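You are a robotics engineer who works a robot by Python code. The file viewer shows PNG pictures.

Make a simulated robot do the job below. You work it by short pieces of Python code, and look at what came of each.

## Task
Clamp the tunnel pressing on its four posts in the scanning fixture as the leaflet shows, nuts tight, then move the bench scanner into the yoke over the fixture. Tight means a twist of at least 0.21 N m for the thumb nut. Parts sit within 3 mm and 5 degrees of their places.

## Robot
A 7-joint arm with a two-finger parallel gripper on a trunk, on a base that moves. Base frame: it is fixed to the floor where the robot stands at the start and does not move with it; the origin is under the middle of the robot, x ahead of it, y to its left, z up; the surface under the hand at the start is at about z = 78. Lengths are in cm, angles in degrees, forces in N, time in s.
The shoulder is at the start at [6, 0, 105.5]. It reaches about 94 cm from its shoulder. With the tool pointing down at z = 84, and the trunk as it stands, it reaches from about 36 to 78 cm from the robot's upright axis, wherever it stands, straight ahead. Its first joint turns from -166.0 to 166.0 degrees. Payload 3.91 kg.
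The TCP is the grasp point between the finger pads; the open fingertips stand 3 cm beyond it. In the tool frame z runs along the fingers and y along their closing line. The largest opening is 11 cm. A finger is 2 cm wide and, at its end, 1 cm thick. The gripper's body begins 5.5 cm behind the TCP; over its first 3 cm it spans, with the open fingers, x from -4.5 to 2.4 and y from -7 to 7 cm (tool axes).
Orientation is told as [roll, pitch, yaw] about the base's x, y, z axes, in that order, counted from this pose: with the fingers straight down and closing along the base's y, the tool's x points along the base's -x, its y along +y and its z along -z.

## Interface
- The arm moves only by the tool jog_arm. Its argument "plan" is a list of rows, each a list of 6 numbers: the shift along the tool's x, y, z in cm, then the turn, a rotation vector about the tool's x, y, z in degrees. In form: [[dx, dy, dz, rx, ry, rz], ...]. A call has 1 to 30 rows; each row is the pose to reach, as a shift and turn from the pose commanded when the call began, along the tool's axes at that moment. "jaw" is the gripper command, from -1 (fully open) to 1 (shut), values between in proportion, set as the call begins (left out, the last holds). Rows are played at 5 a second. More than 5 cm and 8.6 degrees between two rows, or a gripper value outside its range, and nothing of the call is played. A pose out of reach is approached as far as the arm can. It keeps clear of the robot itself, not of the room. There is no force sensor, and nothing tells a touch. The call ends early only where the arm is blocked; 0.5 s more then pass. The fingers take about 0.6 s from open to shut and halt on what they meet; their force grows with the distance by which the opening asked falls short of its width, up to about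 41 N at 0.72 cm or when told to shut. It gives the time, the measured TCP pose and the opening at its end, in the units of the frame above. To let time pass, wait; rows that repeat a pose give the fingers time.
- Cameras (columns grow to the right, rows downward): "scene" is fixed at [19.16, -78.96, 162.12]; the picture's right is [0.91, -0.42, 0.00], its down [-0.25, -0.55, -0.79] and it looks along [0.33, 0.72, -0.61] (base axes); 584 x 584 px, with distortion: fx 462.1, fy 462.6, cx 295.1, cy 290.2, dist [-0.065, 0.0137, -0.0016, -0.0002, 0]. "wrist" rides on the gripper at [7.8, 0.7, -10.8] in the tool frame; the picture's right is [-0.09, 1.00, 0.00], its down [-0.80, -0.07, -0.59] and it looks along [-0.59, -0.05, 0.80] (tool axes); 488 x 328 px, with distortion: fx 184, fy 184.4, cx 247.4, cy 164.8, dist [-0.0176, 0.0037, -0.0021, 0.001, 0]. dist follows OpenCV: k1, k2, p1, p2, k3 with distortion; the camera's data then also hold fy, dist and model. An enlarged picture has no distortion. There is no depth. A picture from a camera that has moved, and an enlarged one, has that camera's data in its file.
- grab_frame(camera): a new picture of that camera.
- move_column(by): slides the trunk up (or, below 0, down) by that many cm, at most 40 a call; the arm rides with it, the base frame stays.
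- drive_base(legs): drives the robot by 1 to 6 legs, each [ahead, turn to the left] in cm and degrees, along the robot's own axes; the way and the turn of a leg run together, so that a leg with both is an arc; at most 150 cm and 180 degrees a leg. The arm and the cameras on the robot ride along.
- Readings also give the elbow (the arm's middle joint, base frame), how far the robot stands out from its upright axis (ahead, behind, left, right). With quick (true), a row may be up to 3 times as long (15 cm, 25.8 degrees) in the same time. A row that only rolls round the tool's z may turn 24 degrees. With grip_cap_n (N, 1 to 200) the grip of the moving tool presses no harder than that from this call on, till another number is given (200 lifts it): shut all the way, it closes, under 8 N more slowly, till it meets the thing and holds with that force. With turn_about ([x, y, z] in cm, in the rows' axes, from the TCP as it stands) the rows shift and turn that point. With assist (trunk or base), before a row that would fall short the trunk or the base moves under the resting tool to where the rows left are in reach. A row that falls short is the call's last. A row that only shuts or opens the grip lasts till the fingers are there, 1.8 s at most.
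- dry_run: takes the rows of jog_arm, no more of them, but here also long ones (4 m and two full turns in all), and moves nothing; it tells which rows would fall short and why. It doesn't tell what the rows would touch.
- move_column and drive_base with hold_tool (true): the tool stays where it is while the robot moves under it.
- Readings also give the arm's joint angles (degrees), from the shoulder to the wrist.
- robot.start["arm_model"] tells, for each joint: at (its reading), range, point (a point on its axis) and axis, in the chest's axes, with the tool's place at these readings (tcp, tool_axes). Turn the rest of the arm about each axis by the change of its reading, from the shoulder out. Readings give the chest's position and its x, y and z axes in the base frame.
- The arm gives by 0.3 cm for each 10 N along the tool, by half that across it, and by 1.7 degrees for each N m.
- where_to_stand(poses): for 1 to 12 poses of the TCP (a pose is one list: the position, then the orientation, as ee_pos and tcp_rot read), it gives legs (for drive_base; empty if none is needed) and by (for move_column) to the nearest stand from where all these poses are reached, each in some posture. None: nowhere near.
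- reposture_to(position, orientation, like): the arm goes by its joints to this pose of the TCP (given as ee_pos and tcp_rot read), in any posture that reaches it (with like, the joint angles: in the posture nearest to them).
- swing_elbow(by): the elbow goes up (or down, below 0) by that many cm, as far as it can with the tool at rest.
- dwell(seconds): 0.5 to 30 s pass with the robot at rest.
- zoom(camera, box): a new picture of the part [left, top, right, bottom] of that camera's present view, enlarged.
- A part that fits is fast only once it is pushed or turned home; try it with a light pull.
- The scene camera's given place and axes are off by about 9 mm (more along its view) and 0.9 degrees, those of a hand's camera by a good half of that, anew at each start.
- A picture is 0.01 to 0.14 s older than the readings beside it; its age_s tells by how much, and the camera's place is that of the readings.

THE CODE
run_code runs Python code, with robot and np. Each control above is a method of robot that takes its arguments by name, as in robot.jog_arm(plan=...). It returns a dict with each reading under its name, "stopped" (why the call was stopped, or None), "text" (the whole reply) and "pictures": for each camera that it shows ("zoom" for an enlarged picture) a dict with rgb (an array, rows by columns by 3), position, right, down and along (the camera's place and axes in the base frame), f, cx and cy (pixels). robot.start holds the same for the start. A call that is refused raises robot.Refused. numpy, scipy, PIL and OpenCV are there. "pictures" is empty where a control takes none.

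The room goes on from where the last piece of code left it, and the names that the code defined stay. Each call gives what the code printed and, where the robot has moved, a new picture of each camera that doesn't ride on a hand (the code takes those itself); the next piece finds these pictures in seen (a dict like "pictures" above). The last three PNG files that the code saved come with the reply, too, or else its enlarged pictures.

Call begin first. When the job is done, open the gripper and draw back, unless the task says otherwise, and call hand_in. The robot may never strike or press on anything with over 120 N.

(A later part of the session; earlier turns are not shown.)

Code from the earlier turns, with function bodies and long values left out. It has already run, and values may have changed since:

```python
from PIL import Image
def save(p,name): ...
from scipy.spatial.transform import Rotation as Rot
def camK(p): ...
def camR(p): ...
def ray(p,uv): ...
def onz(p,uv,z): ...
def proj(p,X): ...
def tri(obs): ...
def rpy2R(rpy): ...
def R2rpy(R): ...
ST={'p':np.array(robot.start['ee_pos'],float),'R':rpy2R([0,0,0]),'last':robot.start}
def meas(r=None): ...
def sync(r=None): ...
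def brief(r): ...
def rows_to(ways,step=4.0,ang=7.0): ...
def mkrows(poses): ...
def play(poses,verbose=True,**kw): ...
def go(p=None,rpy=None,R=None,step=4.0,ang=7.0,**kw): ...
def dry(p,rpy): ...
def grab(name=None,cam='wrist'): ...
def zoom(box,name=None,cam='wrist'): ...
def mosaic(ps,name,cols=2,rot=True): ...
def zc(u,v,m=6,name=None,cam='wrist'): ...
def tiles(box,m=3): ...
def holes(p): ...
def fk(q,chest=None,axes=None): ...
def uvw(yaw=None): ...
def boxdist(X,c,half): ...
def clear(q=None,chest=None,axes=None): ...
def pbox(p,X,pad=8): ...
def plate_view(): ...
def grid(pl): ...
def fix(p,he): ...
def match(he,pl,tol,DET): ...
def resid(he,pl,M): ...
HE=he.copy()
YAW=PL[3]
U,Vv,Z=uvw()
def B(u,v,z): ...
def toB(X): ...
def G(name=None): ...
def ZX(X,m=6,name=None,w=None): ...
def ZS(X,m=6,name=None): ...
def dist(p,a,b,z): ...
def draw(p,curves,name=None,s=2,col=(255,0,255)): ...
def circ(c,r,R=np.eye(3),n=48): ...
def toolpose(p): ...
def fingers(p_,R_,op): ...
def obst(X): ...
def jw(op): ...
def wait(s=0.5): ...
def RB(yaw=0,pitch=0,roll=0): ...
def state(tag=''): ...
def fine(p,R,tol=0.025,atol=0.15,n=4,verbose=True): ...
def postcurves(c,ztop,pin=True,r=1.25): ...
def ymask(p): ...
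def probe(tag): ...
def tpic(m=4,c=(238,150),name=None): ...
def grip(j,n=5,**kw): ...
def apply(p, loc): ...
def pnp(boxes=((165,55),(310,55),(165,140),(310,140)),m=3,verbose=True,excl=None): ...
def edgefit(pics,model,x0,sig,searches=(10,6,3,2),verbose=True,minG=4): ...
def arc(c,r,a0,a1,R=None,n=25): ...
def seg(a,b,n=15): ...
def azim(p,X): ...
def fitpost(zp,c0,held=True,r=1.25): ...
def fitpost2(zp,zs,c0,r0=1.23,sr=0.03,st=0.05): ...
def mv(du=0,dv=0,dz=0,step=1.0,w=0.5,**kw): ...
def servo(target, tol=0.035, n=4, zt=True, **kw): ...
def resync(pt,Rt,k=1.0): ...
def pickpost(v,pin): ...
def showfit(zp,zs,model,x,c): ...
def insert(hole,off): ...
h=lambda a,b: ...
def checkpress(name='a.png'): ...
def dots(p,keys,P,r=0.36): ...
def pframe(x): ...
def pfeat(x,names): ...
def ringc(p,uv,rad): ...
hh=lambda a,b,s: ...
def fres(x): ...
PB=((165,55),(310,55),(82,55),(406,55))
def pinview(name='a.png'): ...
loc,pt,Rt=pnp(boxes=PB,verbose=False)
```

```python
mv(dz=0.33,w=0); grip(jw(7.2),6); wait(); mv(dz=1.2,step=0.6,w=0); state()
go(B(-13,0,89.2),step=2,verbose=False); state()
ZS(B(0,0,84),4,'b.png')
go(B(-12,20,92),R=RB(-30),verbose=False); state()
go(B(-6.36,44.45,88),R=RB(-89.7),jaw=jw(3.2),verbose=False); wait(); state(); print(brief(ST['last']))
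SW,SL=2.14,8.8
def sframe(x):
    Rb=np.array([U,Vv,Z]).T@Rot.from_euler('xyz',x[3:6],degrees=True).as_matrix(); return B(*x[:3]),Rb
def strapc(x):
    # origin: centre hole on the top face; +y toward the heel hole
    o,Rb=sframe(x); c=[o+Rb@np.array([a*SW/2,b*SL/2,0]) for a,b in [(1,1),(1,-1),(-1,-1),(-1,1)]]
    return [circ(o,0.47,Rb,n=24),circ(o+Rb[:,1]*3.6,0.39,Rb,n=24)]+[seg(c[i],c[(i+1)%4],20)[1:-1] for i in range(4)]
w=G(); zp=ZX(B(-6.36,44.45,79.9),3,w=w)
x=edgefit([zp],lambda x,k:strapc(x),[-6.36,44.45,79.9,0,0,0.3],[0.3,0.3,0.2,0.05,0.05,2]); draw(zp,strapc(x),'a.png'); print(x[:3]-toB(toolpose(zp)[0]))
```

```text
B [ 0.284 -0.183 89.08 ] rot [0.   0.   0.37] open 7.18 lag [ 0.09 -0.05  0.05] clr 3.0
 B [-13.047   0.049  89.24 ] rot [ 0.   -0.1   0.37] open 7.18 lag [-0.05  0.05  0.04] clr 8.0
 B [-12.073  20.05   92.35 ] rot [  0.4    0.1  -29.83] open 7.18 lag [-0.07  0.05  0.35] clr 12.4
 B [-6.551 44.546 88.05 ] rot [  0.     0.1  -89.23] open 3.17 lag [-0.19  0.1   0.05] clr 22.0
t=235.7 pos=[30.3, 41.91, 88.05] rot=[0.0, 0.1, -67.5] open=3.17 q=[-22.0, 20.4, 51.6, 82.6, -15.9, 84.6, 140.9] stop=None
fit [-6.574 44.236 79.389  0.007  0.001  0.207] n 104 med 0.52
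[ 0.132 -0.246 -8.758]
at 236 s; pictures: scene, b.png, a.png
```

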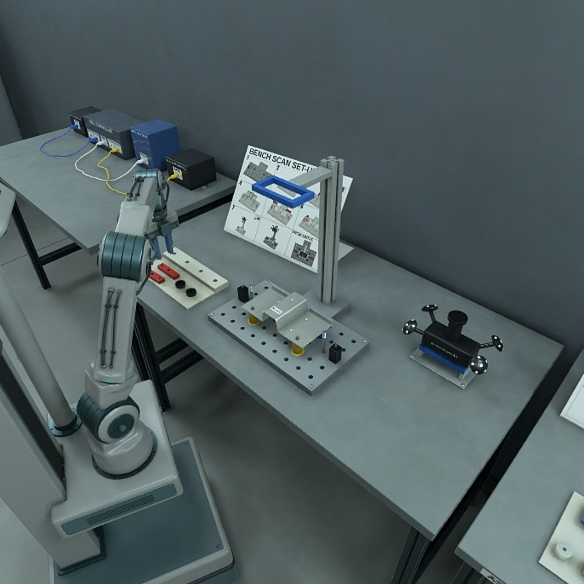

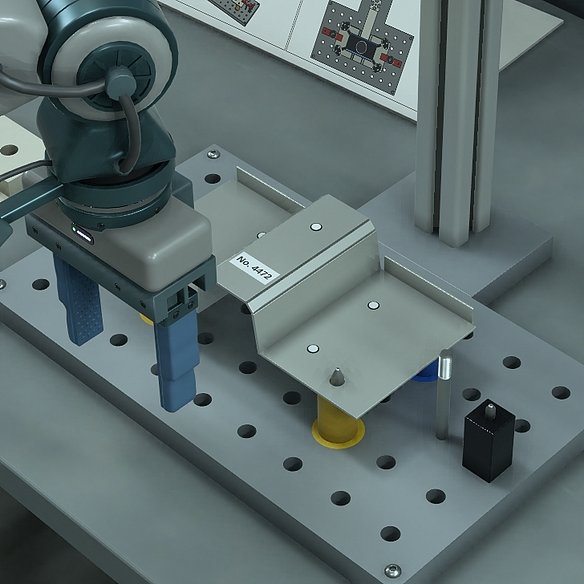

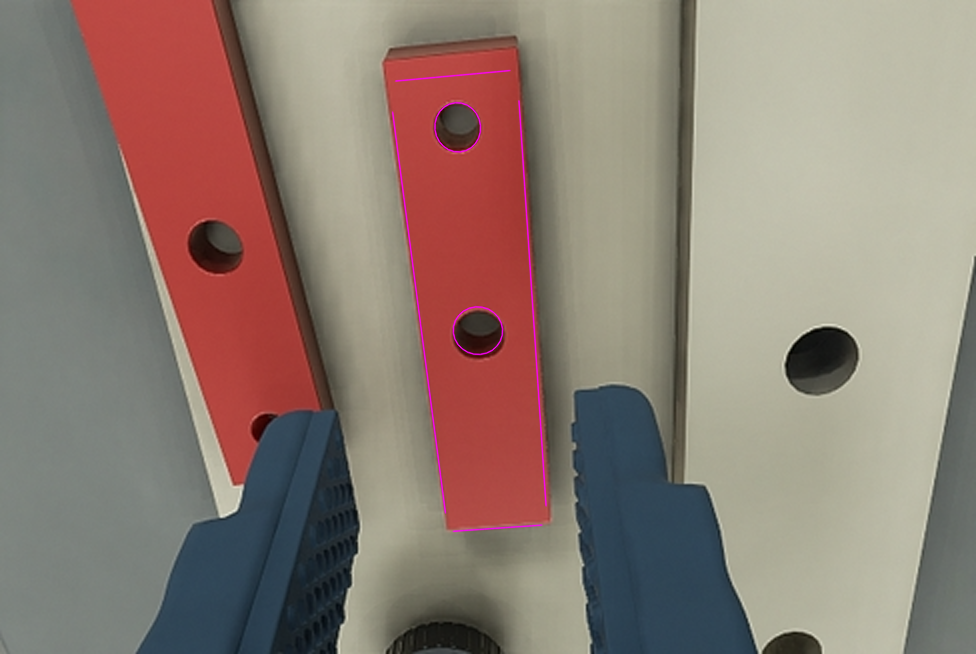

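```python
SD=np.array([2.15,4.7,4.1,0.5,0.4,3.6])
def strapc(x,D=None):
    D=SD if D is None else D
    o,Rb=sframe(x); c=[o+Rb@np.array([a*D[0]/2,b,0]) for a,b in [(1,D[1]),(1,-D[2]),(-1,-D[2]),(-1,D[1])]]
    return [circ(o,D[3],Rb,n=24),circ(o+Rb[:,1]*D[5],D[4],Rb,n=24)]+[seg(c[i],c[(i+1)%4],20)[1:-1] for i in range(4)]
x=edgefit([zp],lambda x,k:strapc(x[:6],x[6:]),np.r_[-6.55,44.4,79.9,0,0,0.3,SD],[0.3,0.3,0.01,0.05,0.05,2,0.1,0.2,0.2,0.05,0.05,0.002]); draw(zp,strapc(x[:6],x[6:]),'a.png'); print(x[:3]-toB(toolpose(zp)[0]))
s_=ZS(B(-8,44,79),6); draw(s_,strapc(x[:6],x[6:])+strapc(x[:6]-[0,0,1.5,0,0,0],x[6:])[2:],'b.png',s=2);
```

```text
fit [-6.534 44.347 79.9    0.     0.     0.549  2.182  4.866  4.167  0.474  0.382  3.6  ] n 122 med 0.22
[ 0.172 -0.135 -8.247]
at 236 s; pictures: a.png, b.png
```

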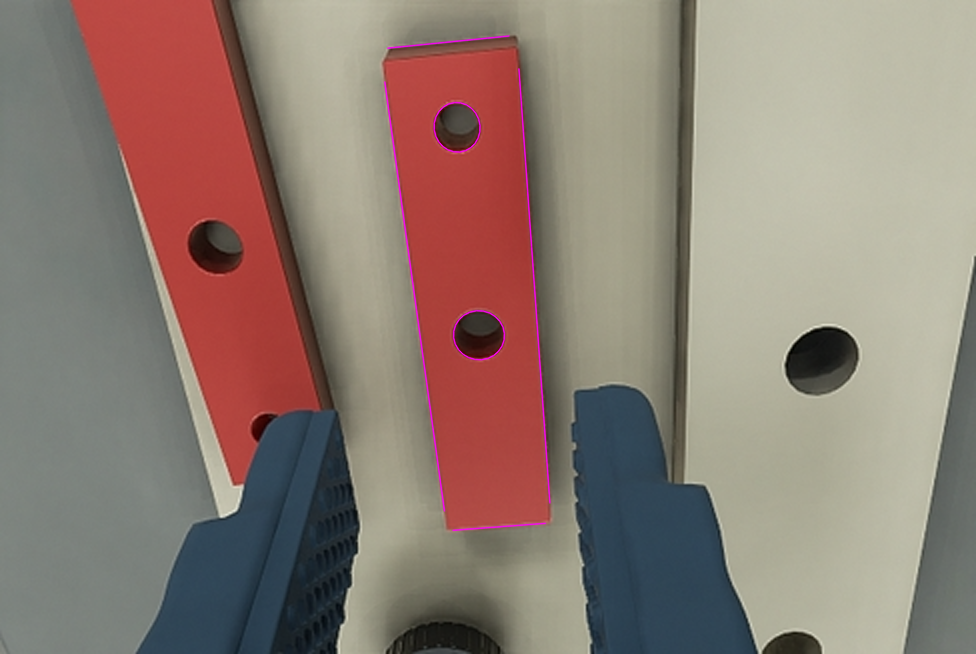

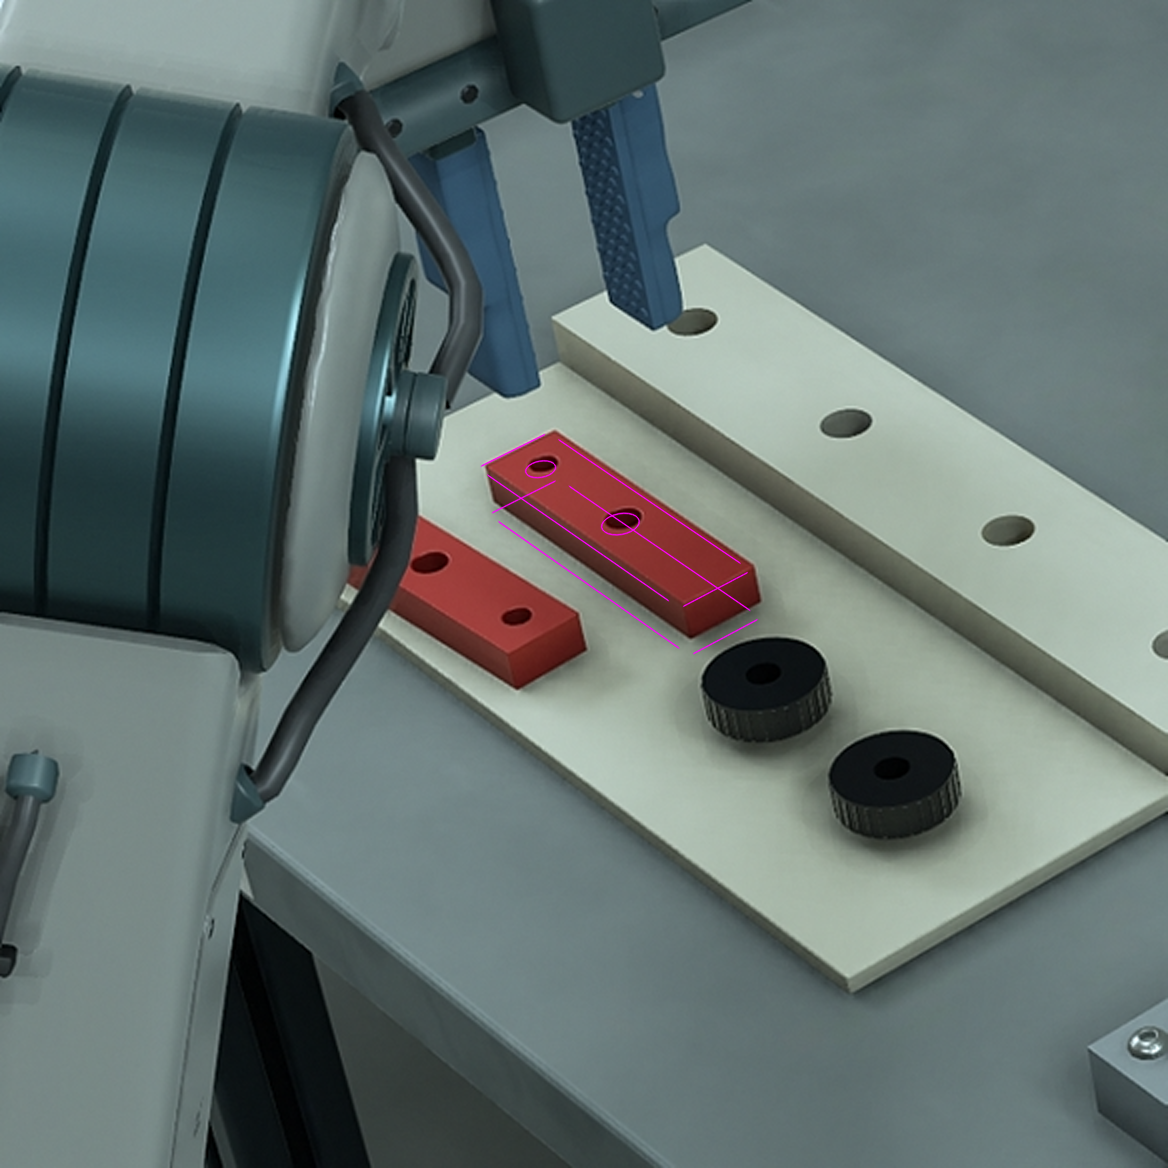

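```python
SD=np.array([2.19,4.7,4.15,0.475,0.38,3.6])
def strapfit(zp,x0,sz=0.01,st=0.05,parts=(0,1,3,5),D=None):
    x=edgefit([zp],lambda x,k:[strapc(x)[i] for i in parts],x0,[0.3,0.3,sz,st,st,2]); return x
mv(du=0.14,dv=-0.1,dz=-4.3,step=2); state()
w=G(); zp=ZX(B(-6.36,45.5,79.9),4,w=w); pt,Rt=toolpose(zp)
x=strapfit(zp,np.r_[toB(pt)[:2],79.9,0,0,0.5],parts=(0,1,2,4)); draw(zp,strapc(x),'a.png'); print(x[:3]-toB(pt),R2rpy(Rt)-[0,0,YAW])
```

```text
B [-6.302 44.414 83.89 ] rot [  0.     0.1  -89.23] open 3.17 lag [-0.08  0.06  0.19] clr 21.8
fit [-6.38  44.593 79.899  0.002 -0.     0.458] n 83 med 0.21
[-0.002  0.003 -3.938] [  0.008   0.019 -89.385]
at 237 s; pictures: scene, a.png
```

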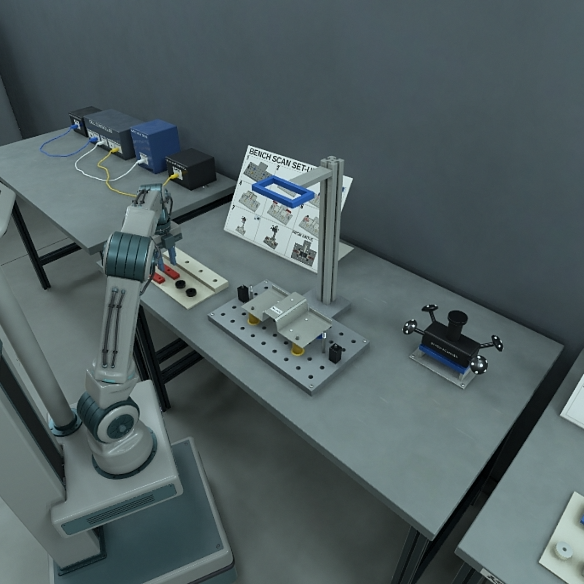

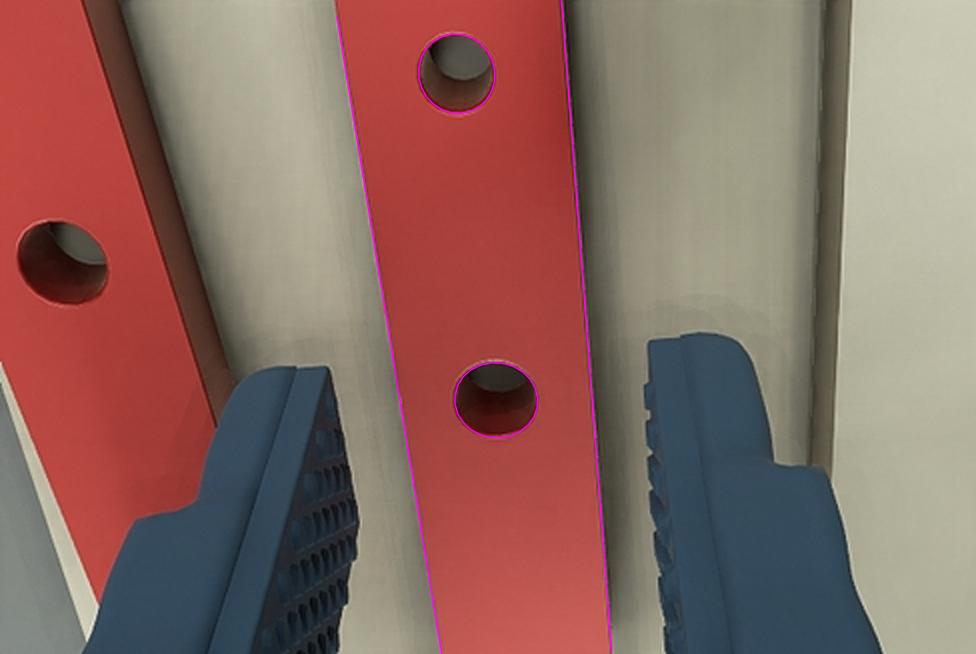

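```python
mv(du=-0.04,dz=-1.9,step=0.7); state()
grip(1,6,grip_cap_n=30); wait(); state()
w=G(); zp=fix(zc(240,105,4),HE); pt,Rt=toolpose(zp)
x=strapfit(zp,np.r_[toB(pt)[:2],79.9,0,0,0.5],parts=(0,1,2,4)); print(x[:3]-toB(pt),R2rpy(Rt)-[0,0,YAW])
o,Rb=sframe(x); SinT=(Rt.T@(o-pt),Rt.T@Rb); print(SinT[0])
mv(dz=2,step=0.7,w=0); go(B(-6,40,93),step=3,verbose=False); state()
go(B(-0.05,13,92),R=RB(-90),step=3,verbose=False); state()
go(B(-0.05,13,91),step=1,verbose=False); wait(); state()
PB2=((165,55),(310,55),(165,140),(310,140))
loc,pt,Rt=pnp()
zp2=fix(fix(zc(240,105,4),HE),loc)
xs=np.r_[toB(pt+Rt@SinT[0]),0,0,0]; print('pred',xs)
x=strapfit(zp2,xs,parts=(0,1,2,4)); 
draw(zp2,strapc(x)+[circ(B(0,13.02,87.18),0.3),circ(B(0,16.6,85.3),0.15)],'a.png')
zs=ZS(B(0,14,86),6); im=draw(zs,strapc(x),s=3); Image.fromarray(im[400:1300,450:1350]).save('b.png')
```

```text
B [-6.438 44.533 82.01 ] rot [  0.     0.1  -89.23] open 3.17 lag [-0.18  0.18  0.21] clr 21.9
 B [-6.462 44.5   82.   ] rot [  0.     0.   -89.73] open 2.18 lag [-0.2   0.15  0.2 ] clr 21.9
fit [-6.431 44.275 79.901  0.     0.     0.367] n 65 med 0.25
[ 0.056  0.003 -2.029] [ -0.039  -0.075 -89.786]
[0.005 0.057 2.029]
 B [-6.29  40.071 93.04 ] rot [  0.     0.   -89.73] open 2.18 lag [-0.29  0.07  0.04] clr 20.9
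 B [-0.159 13.019 92.03 ] rot [  0.     0.   -89.73] open 2.18 lag [-0.11  0.02  0.03] clr 3.6
 B [-0.057 13.032 91.11 ] rot [  0.     0.   -89.73] open 2.18 lag [-0.01  0.03  0.11] clr 4.2
pnp n 11 med 0.09 corr [-0.047  0.077  0.075  0.117 -0.058  0.028] tool [-0.197 12.931 91.136] [ -0.052   0.089 -89.748]
pred [-0.141 12.939 89.107  0.     0.     0.   ]
fit [-0.141 12.939 89.106  0.    -0.     0.466] n 65 med 0.22
at 247 s; pictures: scene, a.png, b.png
```

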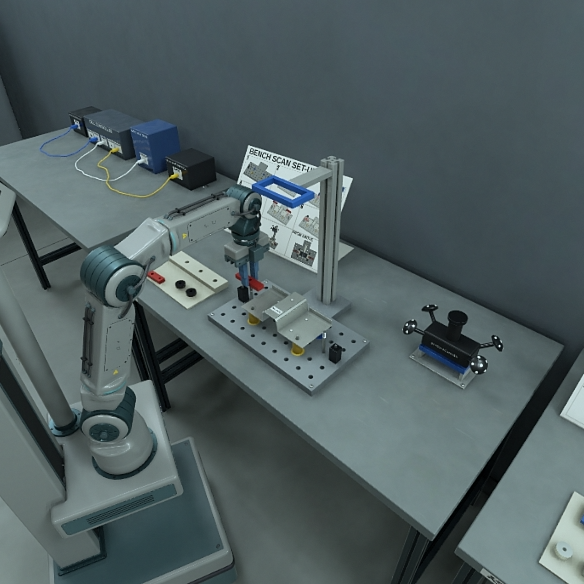

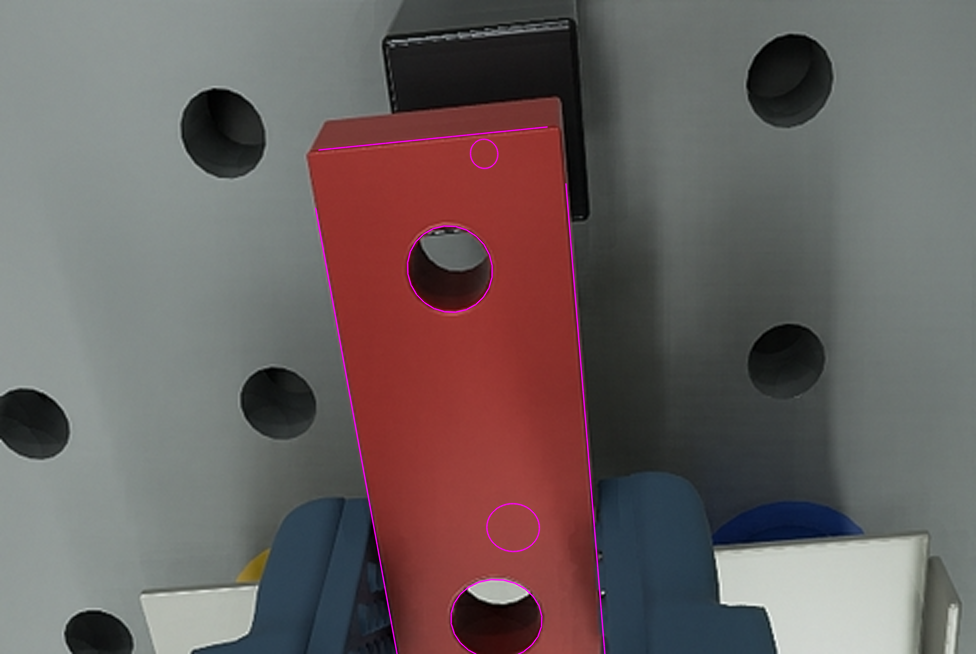

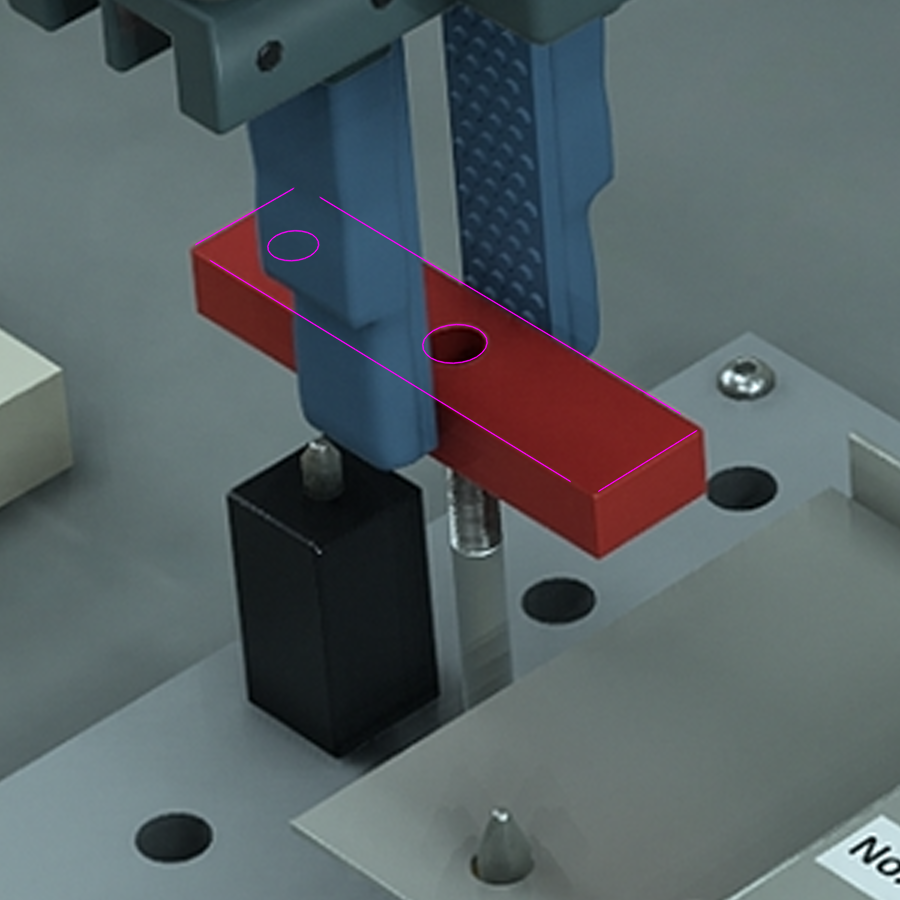

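```python
def lower(tgt,zstart,maxlag=0.33,stepz=0.45,**kw):
    loc,pt,Rt=servo([tgt[0],tgt[1],zstart],verbose=False,**kw); print('start',toB(pt)-tgt,R2rpy(Rt)-[0,0,YAW])
    lag0=toB(pt)[2]-toB(ST['p'])[2]
    for i in range(16):
        mv(dz=-stepz if toB(pt)[2]-tgt[2]>0.4 else -0.2); loc,pt,Rt=pnp(verbose=False,**kw); lag=toB(pt)[2]-toB(ST['p'])[2]-lag0
        print('   left',toB(pt)-tgt,'lag',round(lag,2),R2rpy(Rt)-[0,0,YAW])
        if lag>maxlag: break
    return toB(pt)[2]-tgt[2],lag,loc
go(R=RB(-90.4),verbose=False)
off=x[:3]-toB(pt); tgt=np.array([0,13.0,85.5])-off
left,lag,loc=lower(tgt,tgt[2]+3.15)
zp2=fix(fix(zc(240,115,4),HE),loc); draw(zp2,[],'a.png'); zs=ZS(B(0,14,85),6); Image.fromarray(draw(zs,[],s=3)[400:1300,450:1350]).save('b.png')
```

```text
start [-0.026  0.052  3.133] [ -0.021   0.106 -90.236]
   left [-0.011  0.056  2.702] lag 0.02 [ -0.042   0.097 -90.245]
   left [-0.006  0.069  2.274] lag 0.04 [ -0.029   0.054 -90.23 ]
   left [-0.055  0.009  1.805] lag 0.02 [ -0.081   0.056 -90.252]
   left [-0.045  0.03   1.321] lag -0.01 [ -0.024   0.061 -90.244]
   left [-0.031  0.031  0.885] lag 0.0 [ -0.07    0.069 -90.266]
   left [-0.015  0.048  0.405] lag -0.03 [ -0.016   0.063 -90.247]
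   left [-0.022  0.058  0.035] lag 0.05 [  0.018   0.066 -90.234]
   left [-0.027  0.06   0.034] lag 0.25 [  0.066   0.051 -90.243]
   left [-0.03  0.06  0.03] lag 0.45 [  0.114   0.053 -90.244]
at 260 s; pictures: scene, a.png, b.png
```

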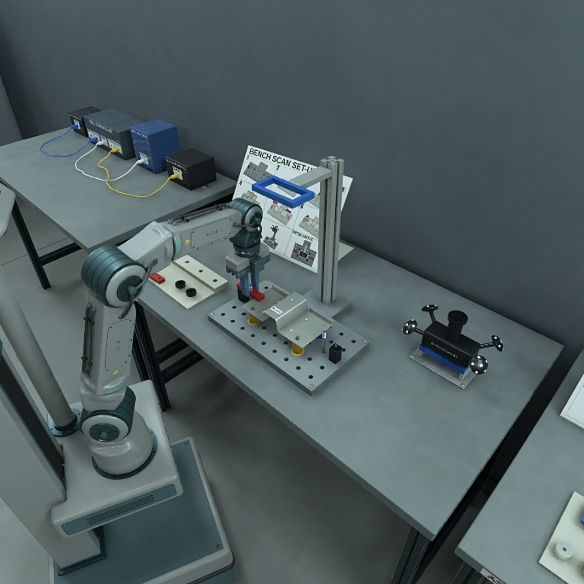

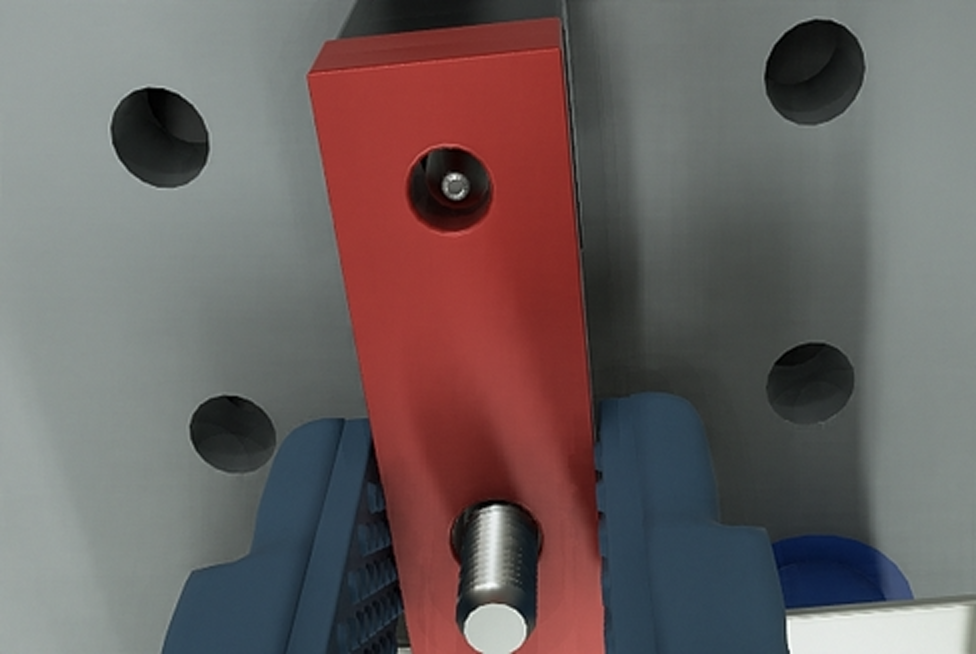

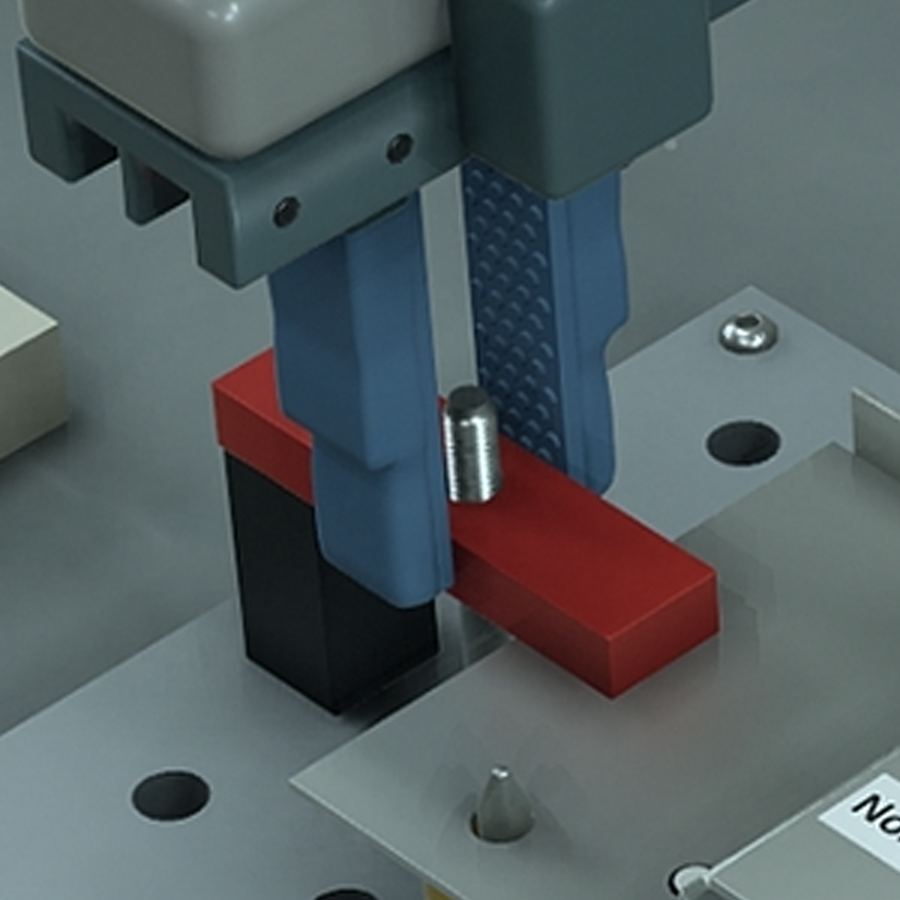

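```python
mv(dz=lag-0.08,w=0); grip(jw(3.6),5); mv(dz=3.5,step=1); state()
RO=[]
PBs=((165,55),(310,55),(165,140),(310,140),(82,55),(406,55),(82,130),(406,130))
for y in (-90,-45,0,45,90,135):
    go(R=RB(y),ang=15,verbose=False); wait()
    loc,pt,Rt=pnp(boxes=PBs); RO.append((pt,Rt,ST['p'].copy())); print('   ',y,ST['last']['joint angles'],toB(meas()[0]))
```

```text
B [-0.148 13.155 90.88 ] rot [  0.1   -0.1  -90.23] open 3.64 lag [-0.18  0.13  0.02] clr 4.4
pnp n 11 med 0.11 corr [ 0.031  0.143 -0.105  0.073 -0.089 -0.097] tool [-0.149 13.075 90.955] [ -0.008   0.046 -89.722]
    -90 [15.3, 11.0, 41.9, 86.0, -7.3, 85.8, 94.7] [-0.148 13.155 90.86 ]
pnp n 12 med 0.07 corr [ 0.026  0.106 -0.036  0.062  0.039  0.031] tool [-0.038 13.066 91.029] [  0.158   0.015 -44.933]
    -45 [20.9, 12.2, 49.3, 85.8, -9.2, 86.1, 51.6] [ 0.017 13.003 90.97 ]
pnp n 10 med 0.06 corr [-0.06   0.117 -0.04   0.183 -0.05  -0.053] tool [ 0.055 13.124 91.022] [0.094 0.004 0.186]
    0 [24.9, 13.3, 54.7, 85.9, -10.8, 86.4, 7.9] [ 0.019 12.98  90.95 ]
pnp n 10 med 0.18 corr [-0.127 -0.056  0.041 -0.294  0.066  0.188] tool [-0.012 13.189 90.957] [ 0.359 -0.372 44.885]
    45 [31.0, 16.0, 64.2, 85.8, -14.2, 87.2, -33.6] [-0.011 13.014 90.94 ]
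pnp n 5 med 0.14 corr [-0.024  0.033 -0.03  -0.392 -0.194  0.051] tool [-0.067 13.23  90.949] [ 0.064 -0.408 89.913]
    90 [36.7, 21.3, 76.1, 85.8, -20.5, 89.1, -72.9] [ 0.013 12.993 90.92 ]
pnp n 4 med 0.09 corr [-0.099  0.055 -0.078 -0.006 -0.046 -0.052] tool [-0.143 13.222 90.971] [ -0.218  -0.088 135.237]
    135 [39.8, 28.9, 87.8, 86.1, -28.9, 92.3, -110.5] [-0.072 13.049 91.07 ]
at 272 s; pictures: scene, 868_zoom.png, 869_zoom.png, 870_zoom.png
```

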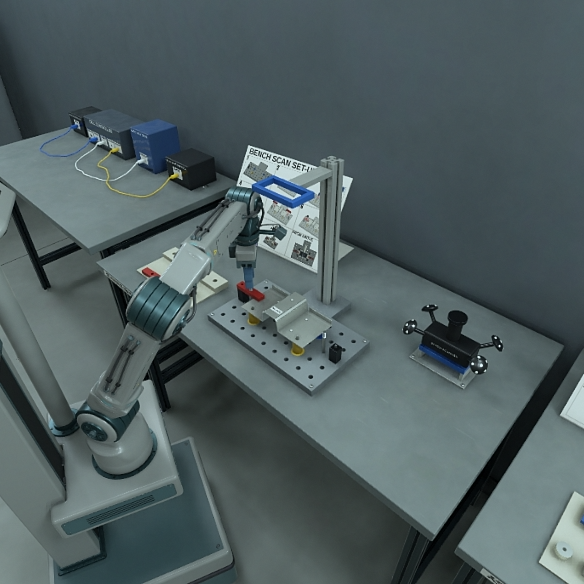

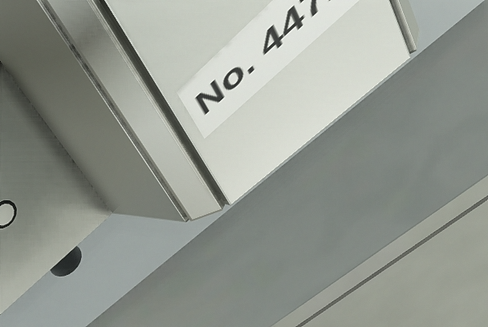

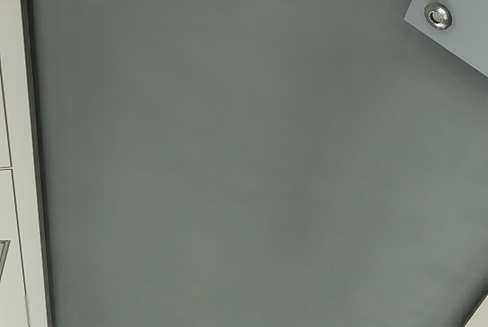

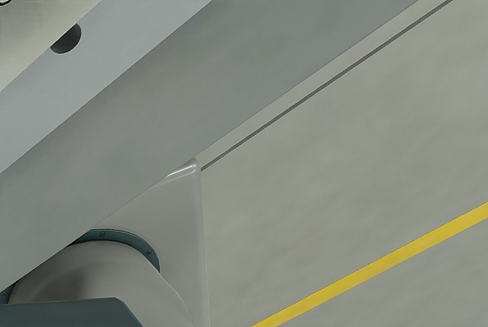

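```python
AX=np.array([0.1,0.055,0])
print(ST['last']['elbow'],clear())
go(B(-8,24,92),R=RB(100),verbose=False); state(); print(ST['last']['elbow'],ST['last']['joint angles'])
r=robot.swing_elbow(by=12); ST['last']=r; print(r['text']); wait(); sync()
go(B(-10.86,46.39,88),R=RB(94.04),jaw=jw(3.2),verbose=False); wait(); state(); print(ST['last']['elbow'],ST['last']['joint angles'])
w=G(); zp=ZX(B(-10.8,45.5,79.9),3,w=w); pt,Rt=toolpose(zp)
x=strapfit(zp,[-10.86,46.39,79.9,0,0,184],parts=(0,1,2,4)); draw(zp,strapc(x),'a.png'); print(x[:3]-toB(pt),R2rpy(Rt)-[0,0,YAW])
```

```text
[22.7, -8.94, 106.7] {'upper': 24.5, 'fore1': 14.0, 'fore2': 3.6, 'wrist': 4.7, 'body': 14.3, 'cam': 7.4, 'fing': 15.3}
 B [-8.065 24.082 92.15 ] rot [-0.4   0.1  99.87] open 3.64 lag [-0.07  0.08  0.15] clr 14.4
[12.49, -3.48, 110.81] [58.0, 11.0, 105.5, 96.4, -10.9, 86.3, -73.2]
clock: 274.3
ee_pos: [36.48, 22.37, 92.16]
tcp_rot: [-0.3, 0.1, 121.9]
opening: 3.64
joint angles: [75.3, 4.6, 116.0, 96.4, -4.2, 85.4, -80.7]
elbow: [9.66, -0.62, 111.38]
out of reach, approached as far as the arm can: row 1
trunk travel left (down, up): [-18.0, 43.0]
robot x, y, heading: [0.4, -0.14, 0.2]
stands out: [42.5, 25.0, 27.9, 25.8]
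chest position: [-0.05, 0.14, 73.48]
chest axes: [[1.0, 0.0, 0.0], [0.0, 1.0, -0.0003], [0.0, 0.0003, 1.0]]
 B [-10.888  46.414  88.07 ] rot [-0.1  -0.1  94.07] open 3.17 lag [-0.03  0.02  0.07] clr 34.6
[4.47, 13.58, 109.05] [71.5, -17.4, 124.2, 87.3, 14.5, 82.9, -63.7]
fit [-11.03   46.352  79.899   0.001  -0.    183.837] n 86 med 0.2
[-0.087 -0.248 -8.138] [-0.06  -0.129 94.033]
at 277 s; pictures: scene, a.png
```

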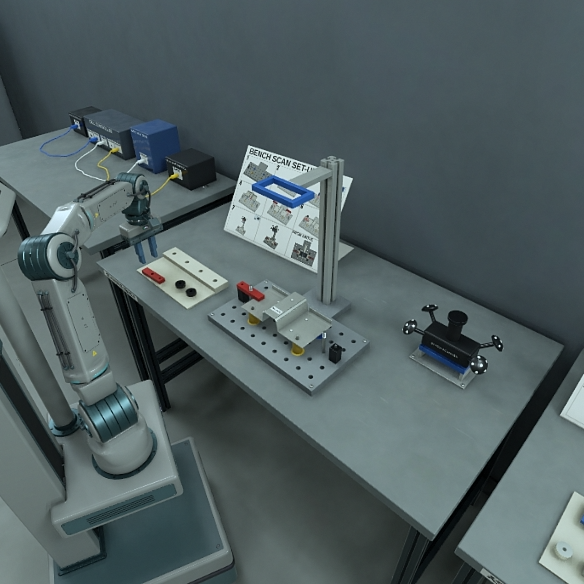

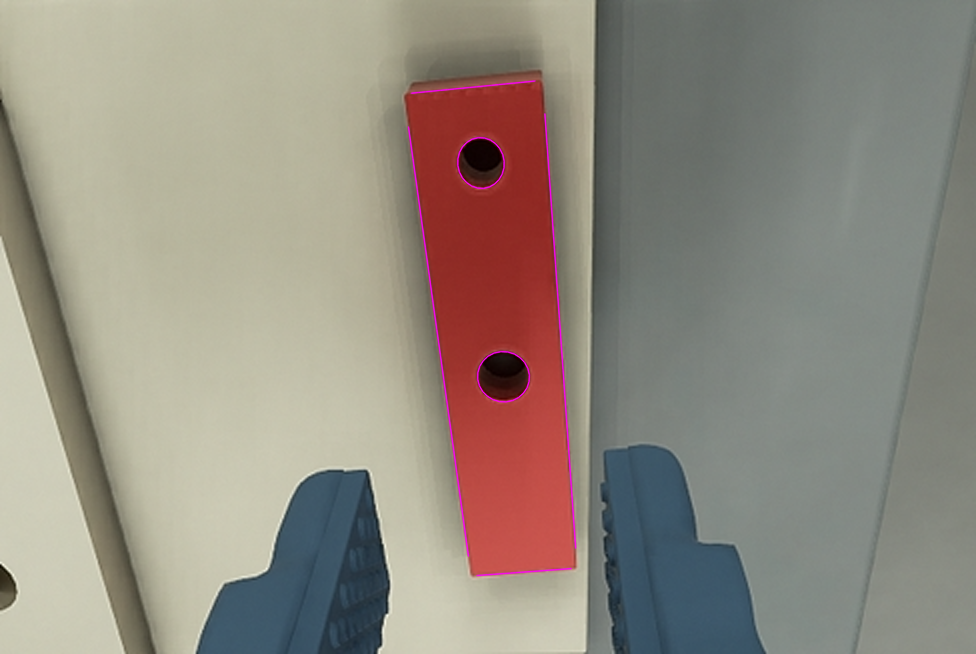

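```python
def repost(like=None):
    p,R=ST['p'],ST['R']; q=ST['last']['joint angles']
    az=np.degrees(np.arctan2(p[1],p[0])); yaw=R2rpy(R)[2]
    like=like or [-az,15,0,85,0,80,float(np.clip(az-yaw,-170,170))]
    r=robot.reposture_to(position=[float(a) for a in p],orientation=[float(a) for a in R2rpy(R)],like=[float(a) for a in like]); ST['last']=r; wait(); print(brief(ST['last']),ST['last']['elbow'],ST['last']['chest position'])
go(B(-9,44,98),verbose=False); repost()
go(B(-10.93,46.3,84),R=RB(93.9),step=3,verbose=False); wait(); state(); print(ST['last']['joint angles'])
w=G(); zp=ZX(B(-10.8,45.3,79.9),4,w=w); pt,Rt=toolpose(zp)
x=strapfit(zp,[-10.9,46.35,79.9,0,0,184],parts=(0,1,2,4)); draw(zp,strapc(x),'a.png'); print(x[:3]-toB(pt),R2rpy(Rt)-[0,0,YAW])
```

```text
t=284.0 pos=[28.28, 40.4, 97.94] rot=[-0.1, -0.2, 115.8] open=3.17 q=[-61.1, 12.7, 0.1, 69.1, 0.1, 98.1, -54.5] stop=None [12.01, 10.67, 109.69] [-0.02, -0.01, 73.48]
 B [-10.927  46.128  84.01 ] rot [-0.1  -0.2  94.07] open 3.17 lag [ 0.   -0.17  0.01] clr 29.1
[-62.4, 11.7, 2.8, 93.4, -0.5, 74.7, -50.4]
fit [-11.086  46.272  79.901  -0.001   0.    183.9  ] n 83 med 0.25
[-0.067 -0.028 -4.085] [-0.024 -0.334 94.002]
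at 286 s; pictures: scene, a.png
```

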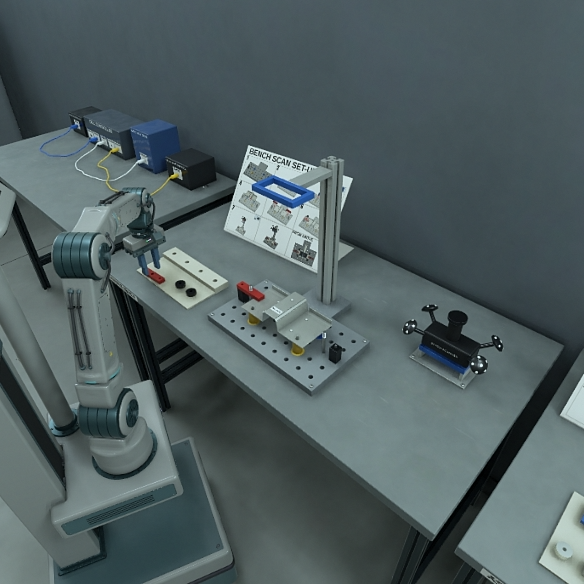

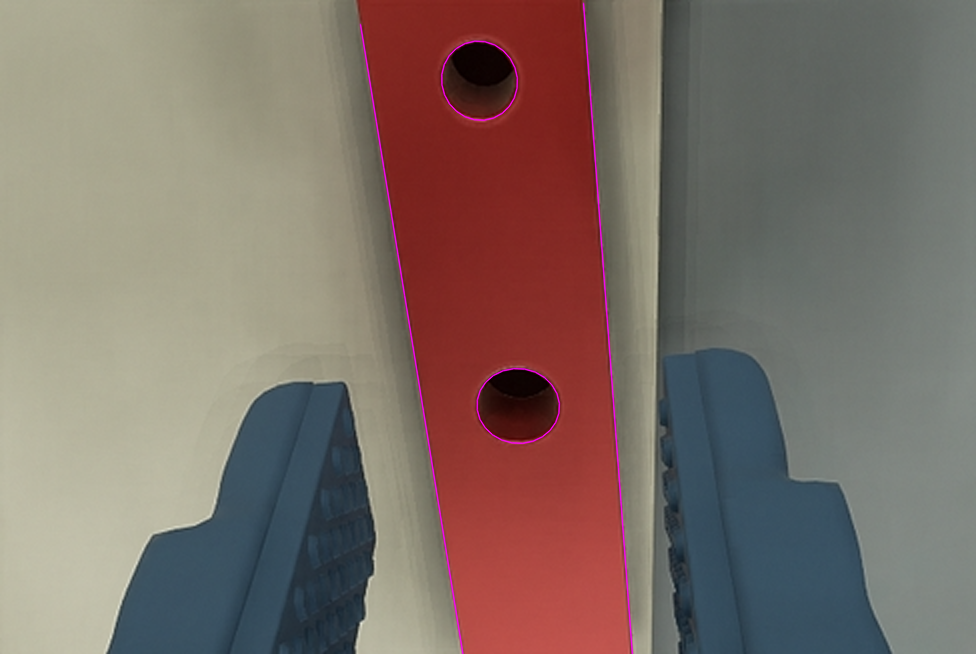

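```python
mv(dz=-2.05,step=0.7); state()
grip(1,6,grip_cap_n=30); wait(); state()
zp=fix(zc(240,105,4),HE); pt,Rt=toolpose(zp)
x=strapfit(zp,np.r_[toB(pt)[:2],79.9,0,0,184],parts=(0,1,2,4)); print(x[:3]-toB(pt),R2rpy(Rt)-[0,0,YAW])
o,Rb=sframe(x); SinT=(Rt.T@(o-pt),Rt.T@Rb); print(SinT[0])
mv(dz=2,step=0.7,w=0); go(B(-11,40,91),step=3,verbose=False); state()
go(B(-12,10,91),R=RB(90),step=3,verbose=False); state(); go(B(-12,-15,91),step=3,verbose=False); state(); print(ST['last']['joint angles'])
for u,v in ((-7,-14.5),(-3,-13.7),(0.1,-13)):
    go(B(u,v,91),step=2,verbose=False); state()
    if min(clear().values())<1.2: break
wait(); print(clear(),ST['last']['joint angles'])
loc,pt,Rt=pnp()
zp2=fix(fix(zc(240,105,4),HE),loc)
xs=np.r_[toB(pt+Rt@SinT[0]),0,0,180]; print('pred',xs)
x=strapfit(zp2,xs,parts=(0,1,2,4)); 
draw(zp2,strapc(x),'a.png')
zs=ZS(B(0,-14,86),6); im=draw(zs,strapc(x),s=3); Image.fromarray(im[400:1300,450:1350]).save('b.png')
```

```text
B [-10.892  46.297  82.02 ] rot [-0.1  -0.2  94.07] open 3.17 lag [ 0.04 -0.    0.07] clr 29.3
 B [-10.888  46.199  82.   ] rot [-0.1  -0.2  94.07] open 2.18 lag [ 0.04 -0.1   0.05] clr 29.3
fit [-11.075  46.19   79.701  -0.002  -0.001 183.933] n 69 med 0.23
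[-0.048 -0.137 -2.031] [-0.017 -0.238 94.031]
[0.141 0.058 2.03 ]
 B [-11.06   39.905  90.99 ] rot [-0.1  -0.2  94.07] open 2.18 lag [-0.06 -0.09 -0.01] clr 27.2
 B [-11.988   9.972  90.92 ] rot [-0.2  -0.1  89.87] open 2.18 lag [ 0.01 -0.03 -0.08] clr 6.7
 B [-11.901 -15.145  90.93 ] rot [-0.2  -0.1  89.87] open 2.18 lag [ 0.1  -0.15 -0.07] clr 9.2
[-18.3, 10.6, -46.0, 87.0, 7.9, 85.6, -139.5]
 B [ -6.964 -14.454  91.03 ] rot [-0.2  -0.1  89.87] open 2.18 lag [0.04 0.05 0.03] clr 5.7
 B [ -2.993 -13.7    90.85 ] rot [-0.1  -0.1  89.87] open 2.18 lag [ 0.01 -0.   -0.15] clr 3.5
 B [ -0.036 -12.952  90.99 ] rot [-0.1  -0.1  89.87] open 2.18 lag [-0.14  0.05 -0.01] clr 2.4
{'upper': 18.7, 'fore1': 9.7, 'fore2': 2.4, 'wrist': 4.5, 'body': 10.5, 'cam': 18.2, 'fing': 10.8} [-17.1, 26.1, -43.2, 67.9, 17.7, 92.4, -134.1]
pnp n 11 med 0.07 corr [-0.112  0.045 -0.009  0.127 -0.084  0.004] tool [ -0.007 -12.736  90.997] [-0.099 -0.003 89.963]
pred [ -0.062 -12.878  88.967   0.      0.    180.   ]
fit [ -0.063 -12.886  88.968   0.001   0.001 179.837] n 70 med 0.27
at 300 s; pictures: scene, a.png, b.png
```

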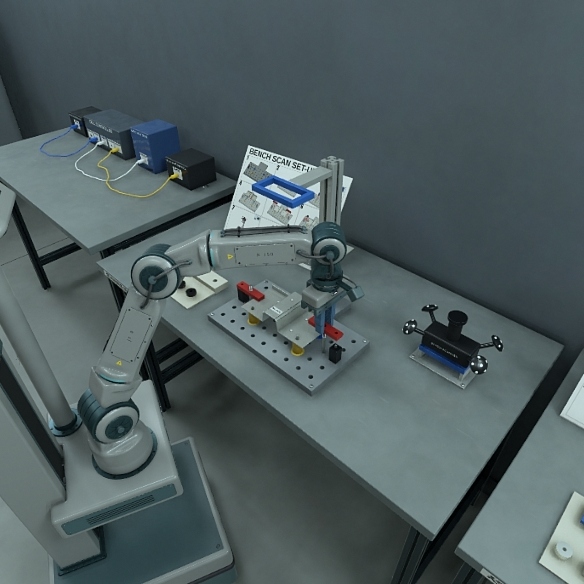

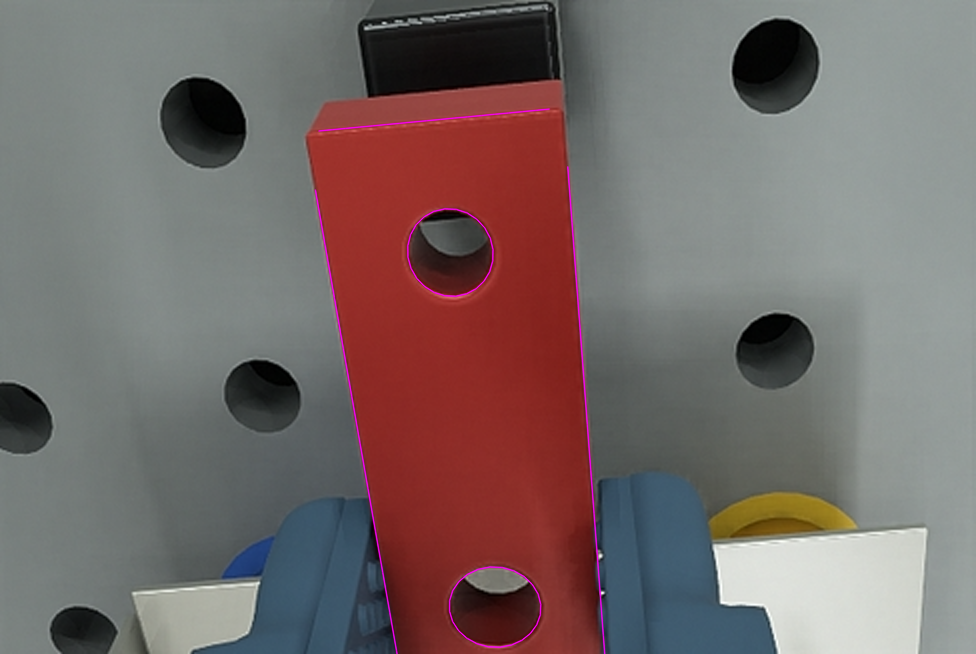

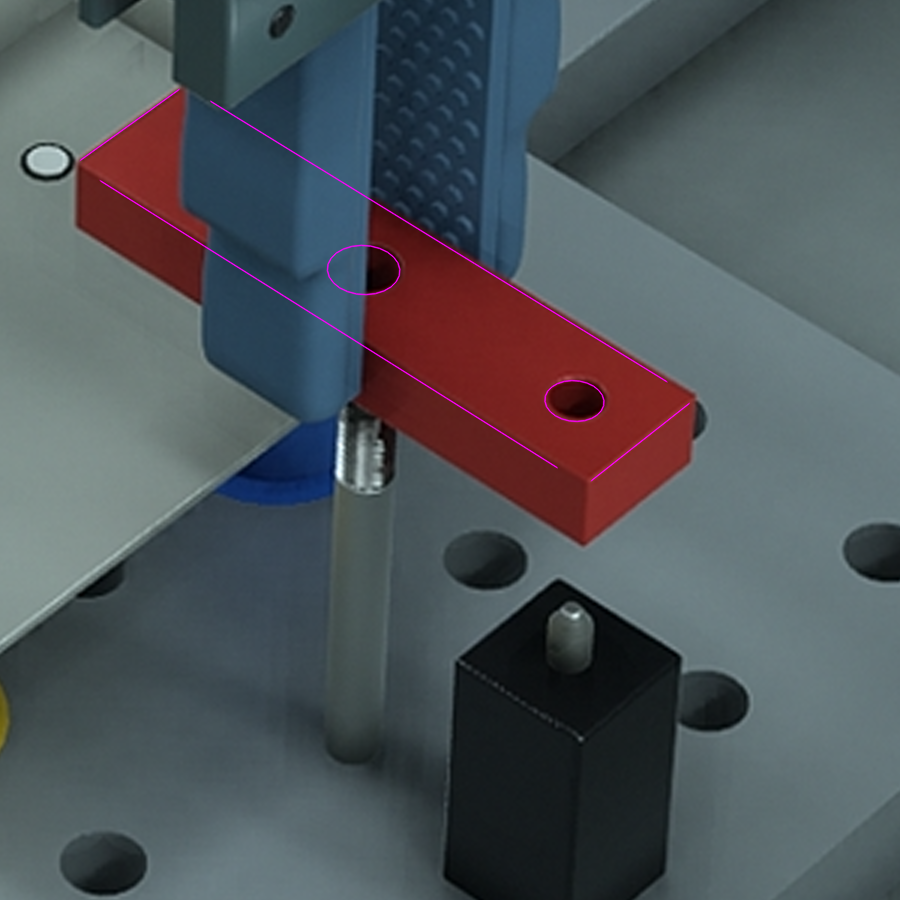

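```python
off=x[:3]-toB(pt); tgt=np.array([0,-13.0,85.5])-off
left,lag,loc=lower(tgt,tgt[2]+3.15)
zp2=fix(fix(zc(240,120,4),HE),loc); draw(zp2,[],'a.png'); zs=ZS(B(0,-14,85),6); Image.fromarray(draw(zs,[],s=3)[400:1300,450:1350]).save('b.png')
```

```text
start [-0.019 -0.015  3.19 ] [-0.021  0.008 89.978]
   left [-0.012 -0.022  2.775] lag 0.03 [-0.103  0.019 89.953]
   left [-0.002 -0.012  2.266] lag -0.02 [-0.042  0.028 89.974]
   left [ 0.01  -0.025  1.819] lag -0.02 [-0.053  0.042 89.978]
   left [-0.061  0.039  1.365] lag -0.03 [-0.062  0.007 89.973]
   left [-0.022  0.026  0.943] lag 0.0 [-0.045  0.058 89.981]
   left [-0.014  0.038  0.512] lag 0.02 [-0.031  0.096 89.977]
   left [-0.003  0.028  0.092] lag 0.05 [-0.047  0.039 89.954]
   left [-0.003  0.014 -0.009] lag 0.15 [-0.087  0.033 89.932]
   left [-0.005  0.018 -0.01 ] lag 0.35 [-0.128  0.066 89.956]
at 311 s; pictures: scene, a.png, b.png
```

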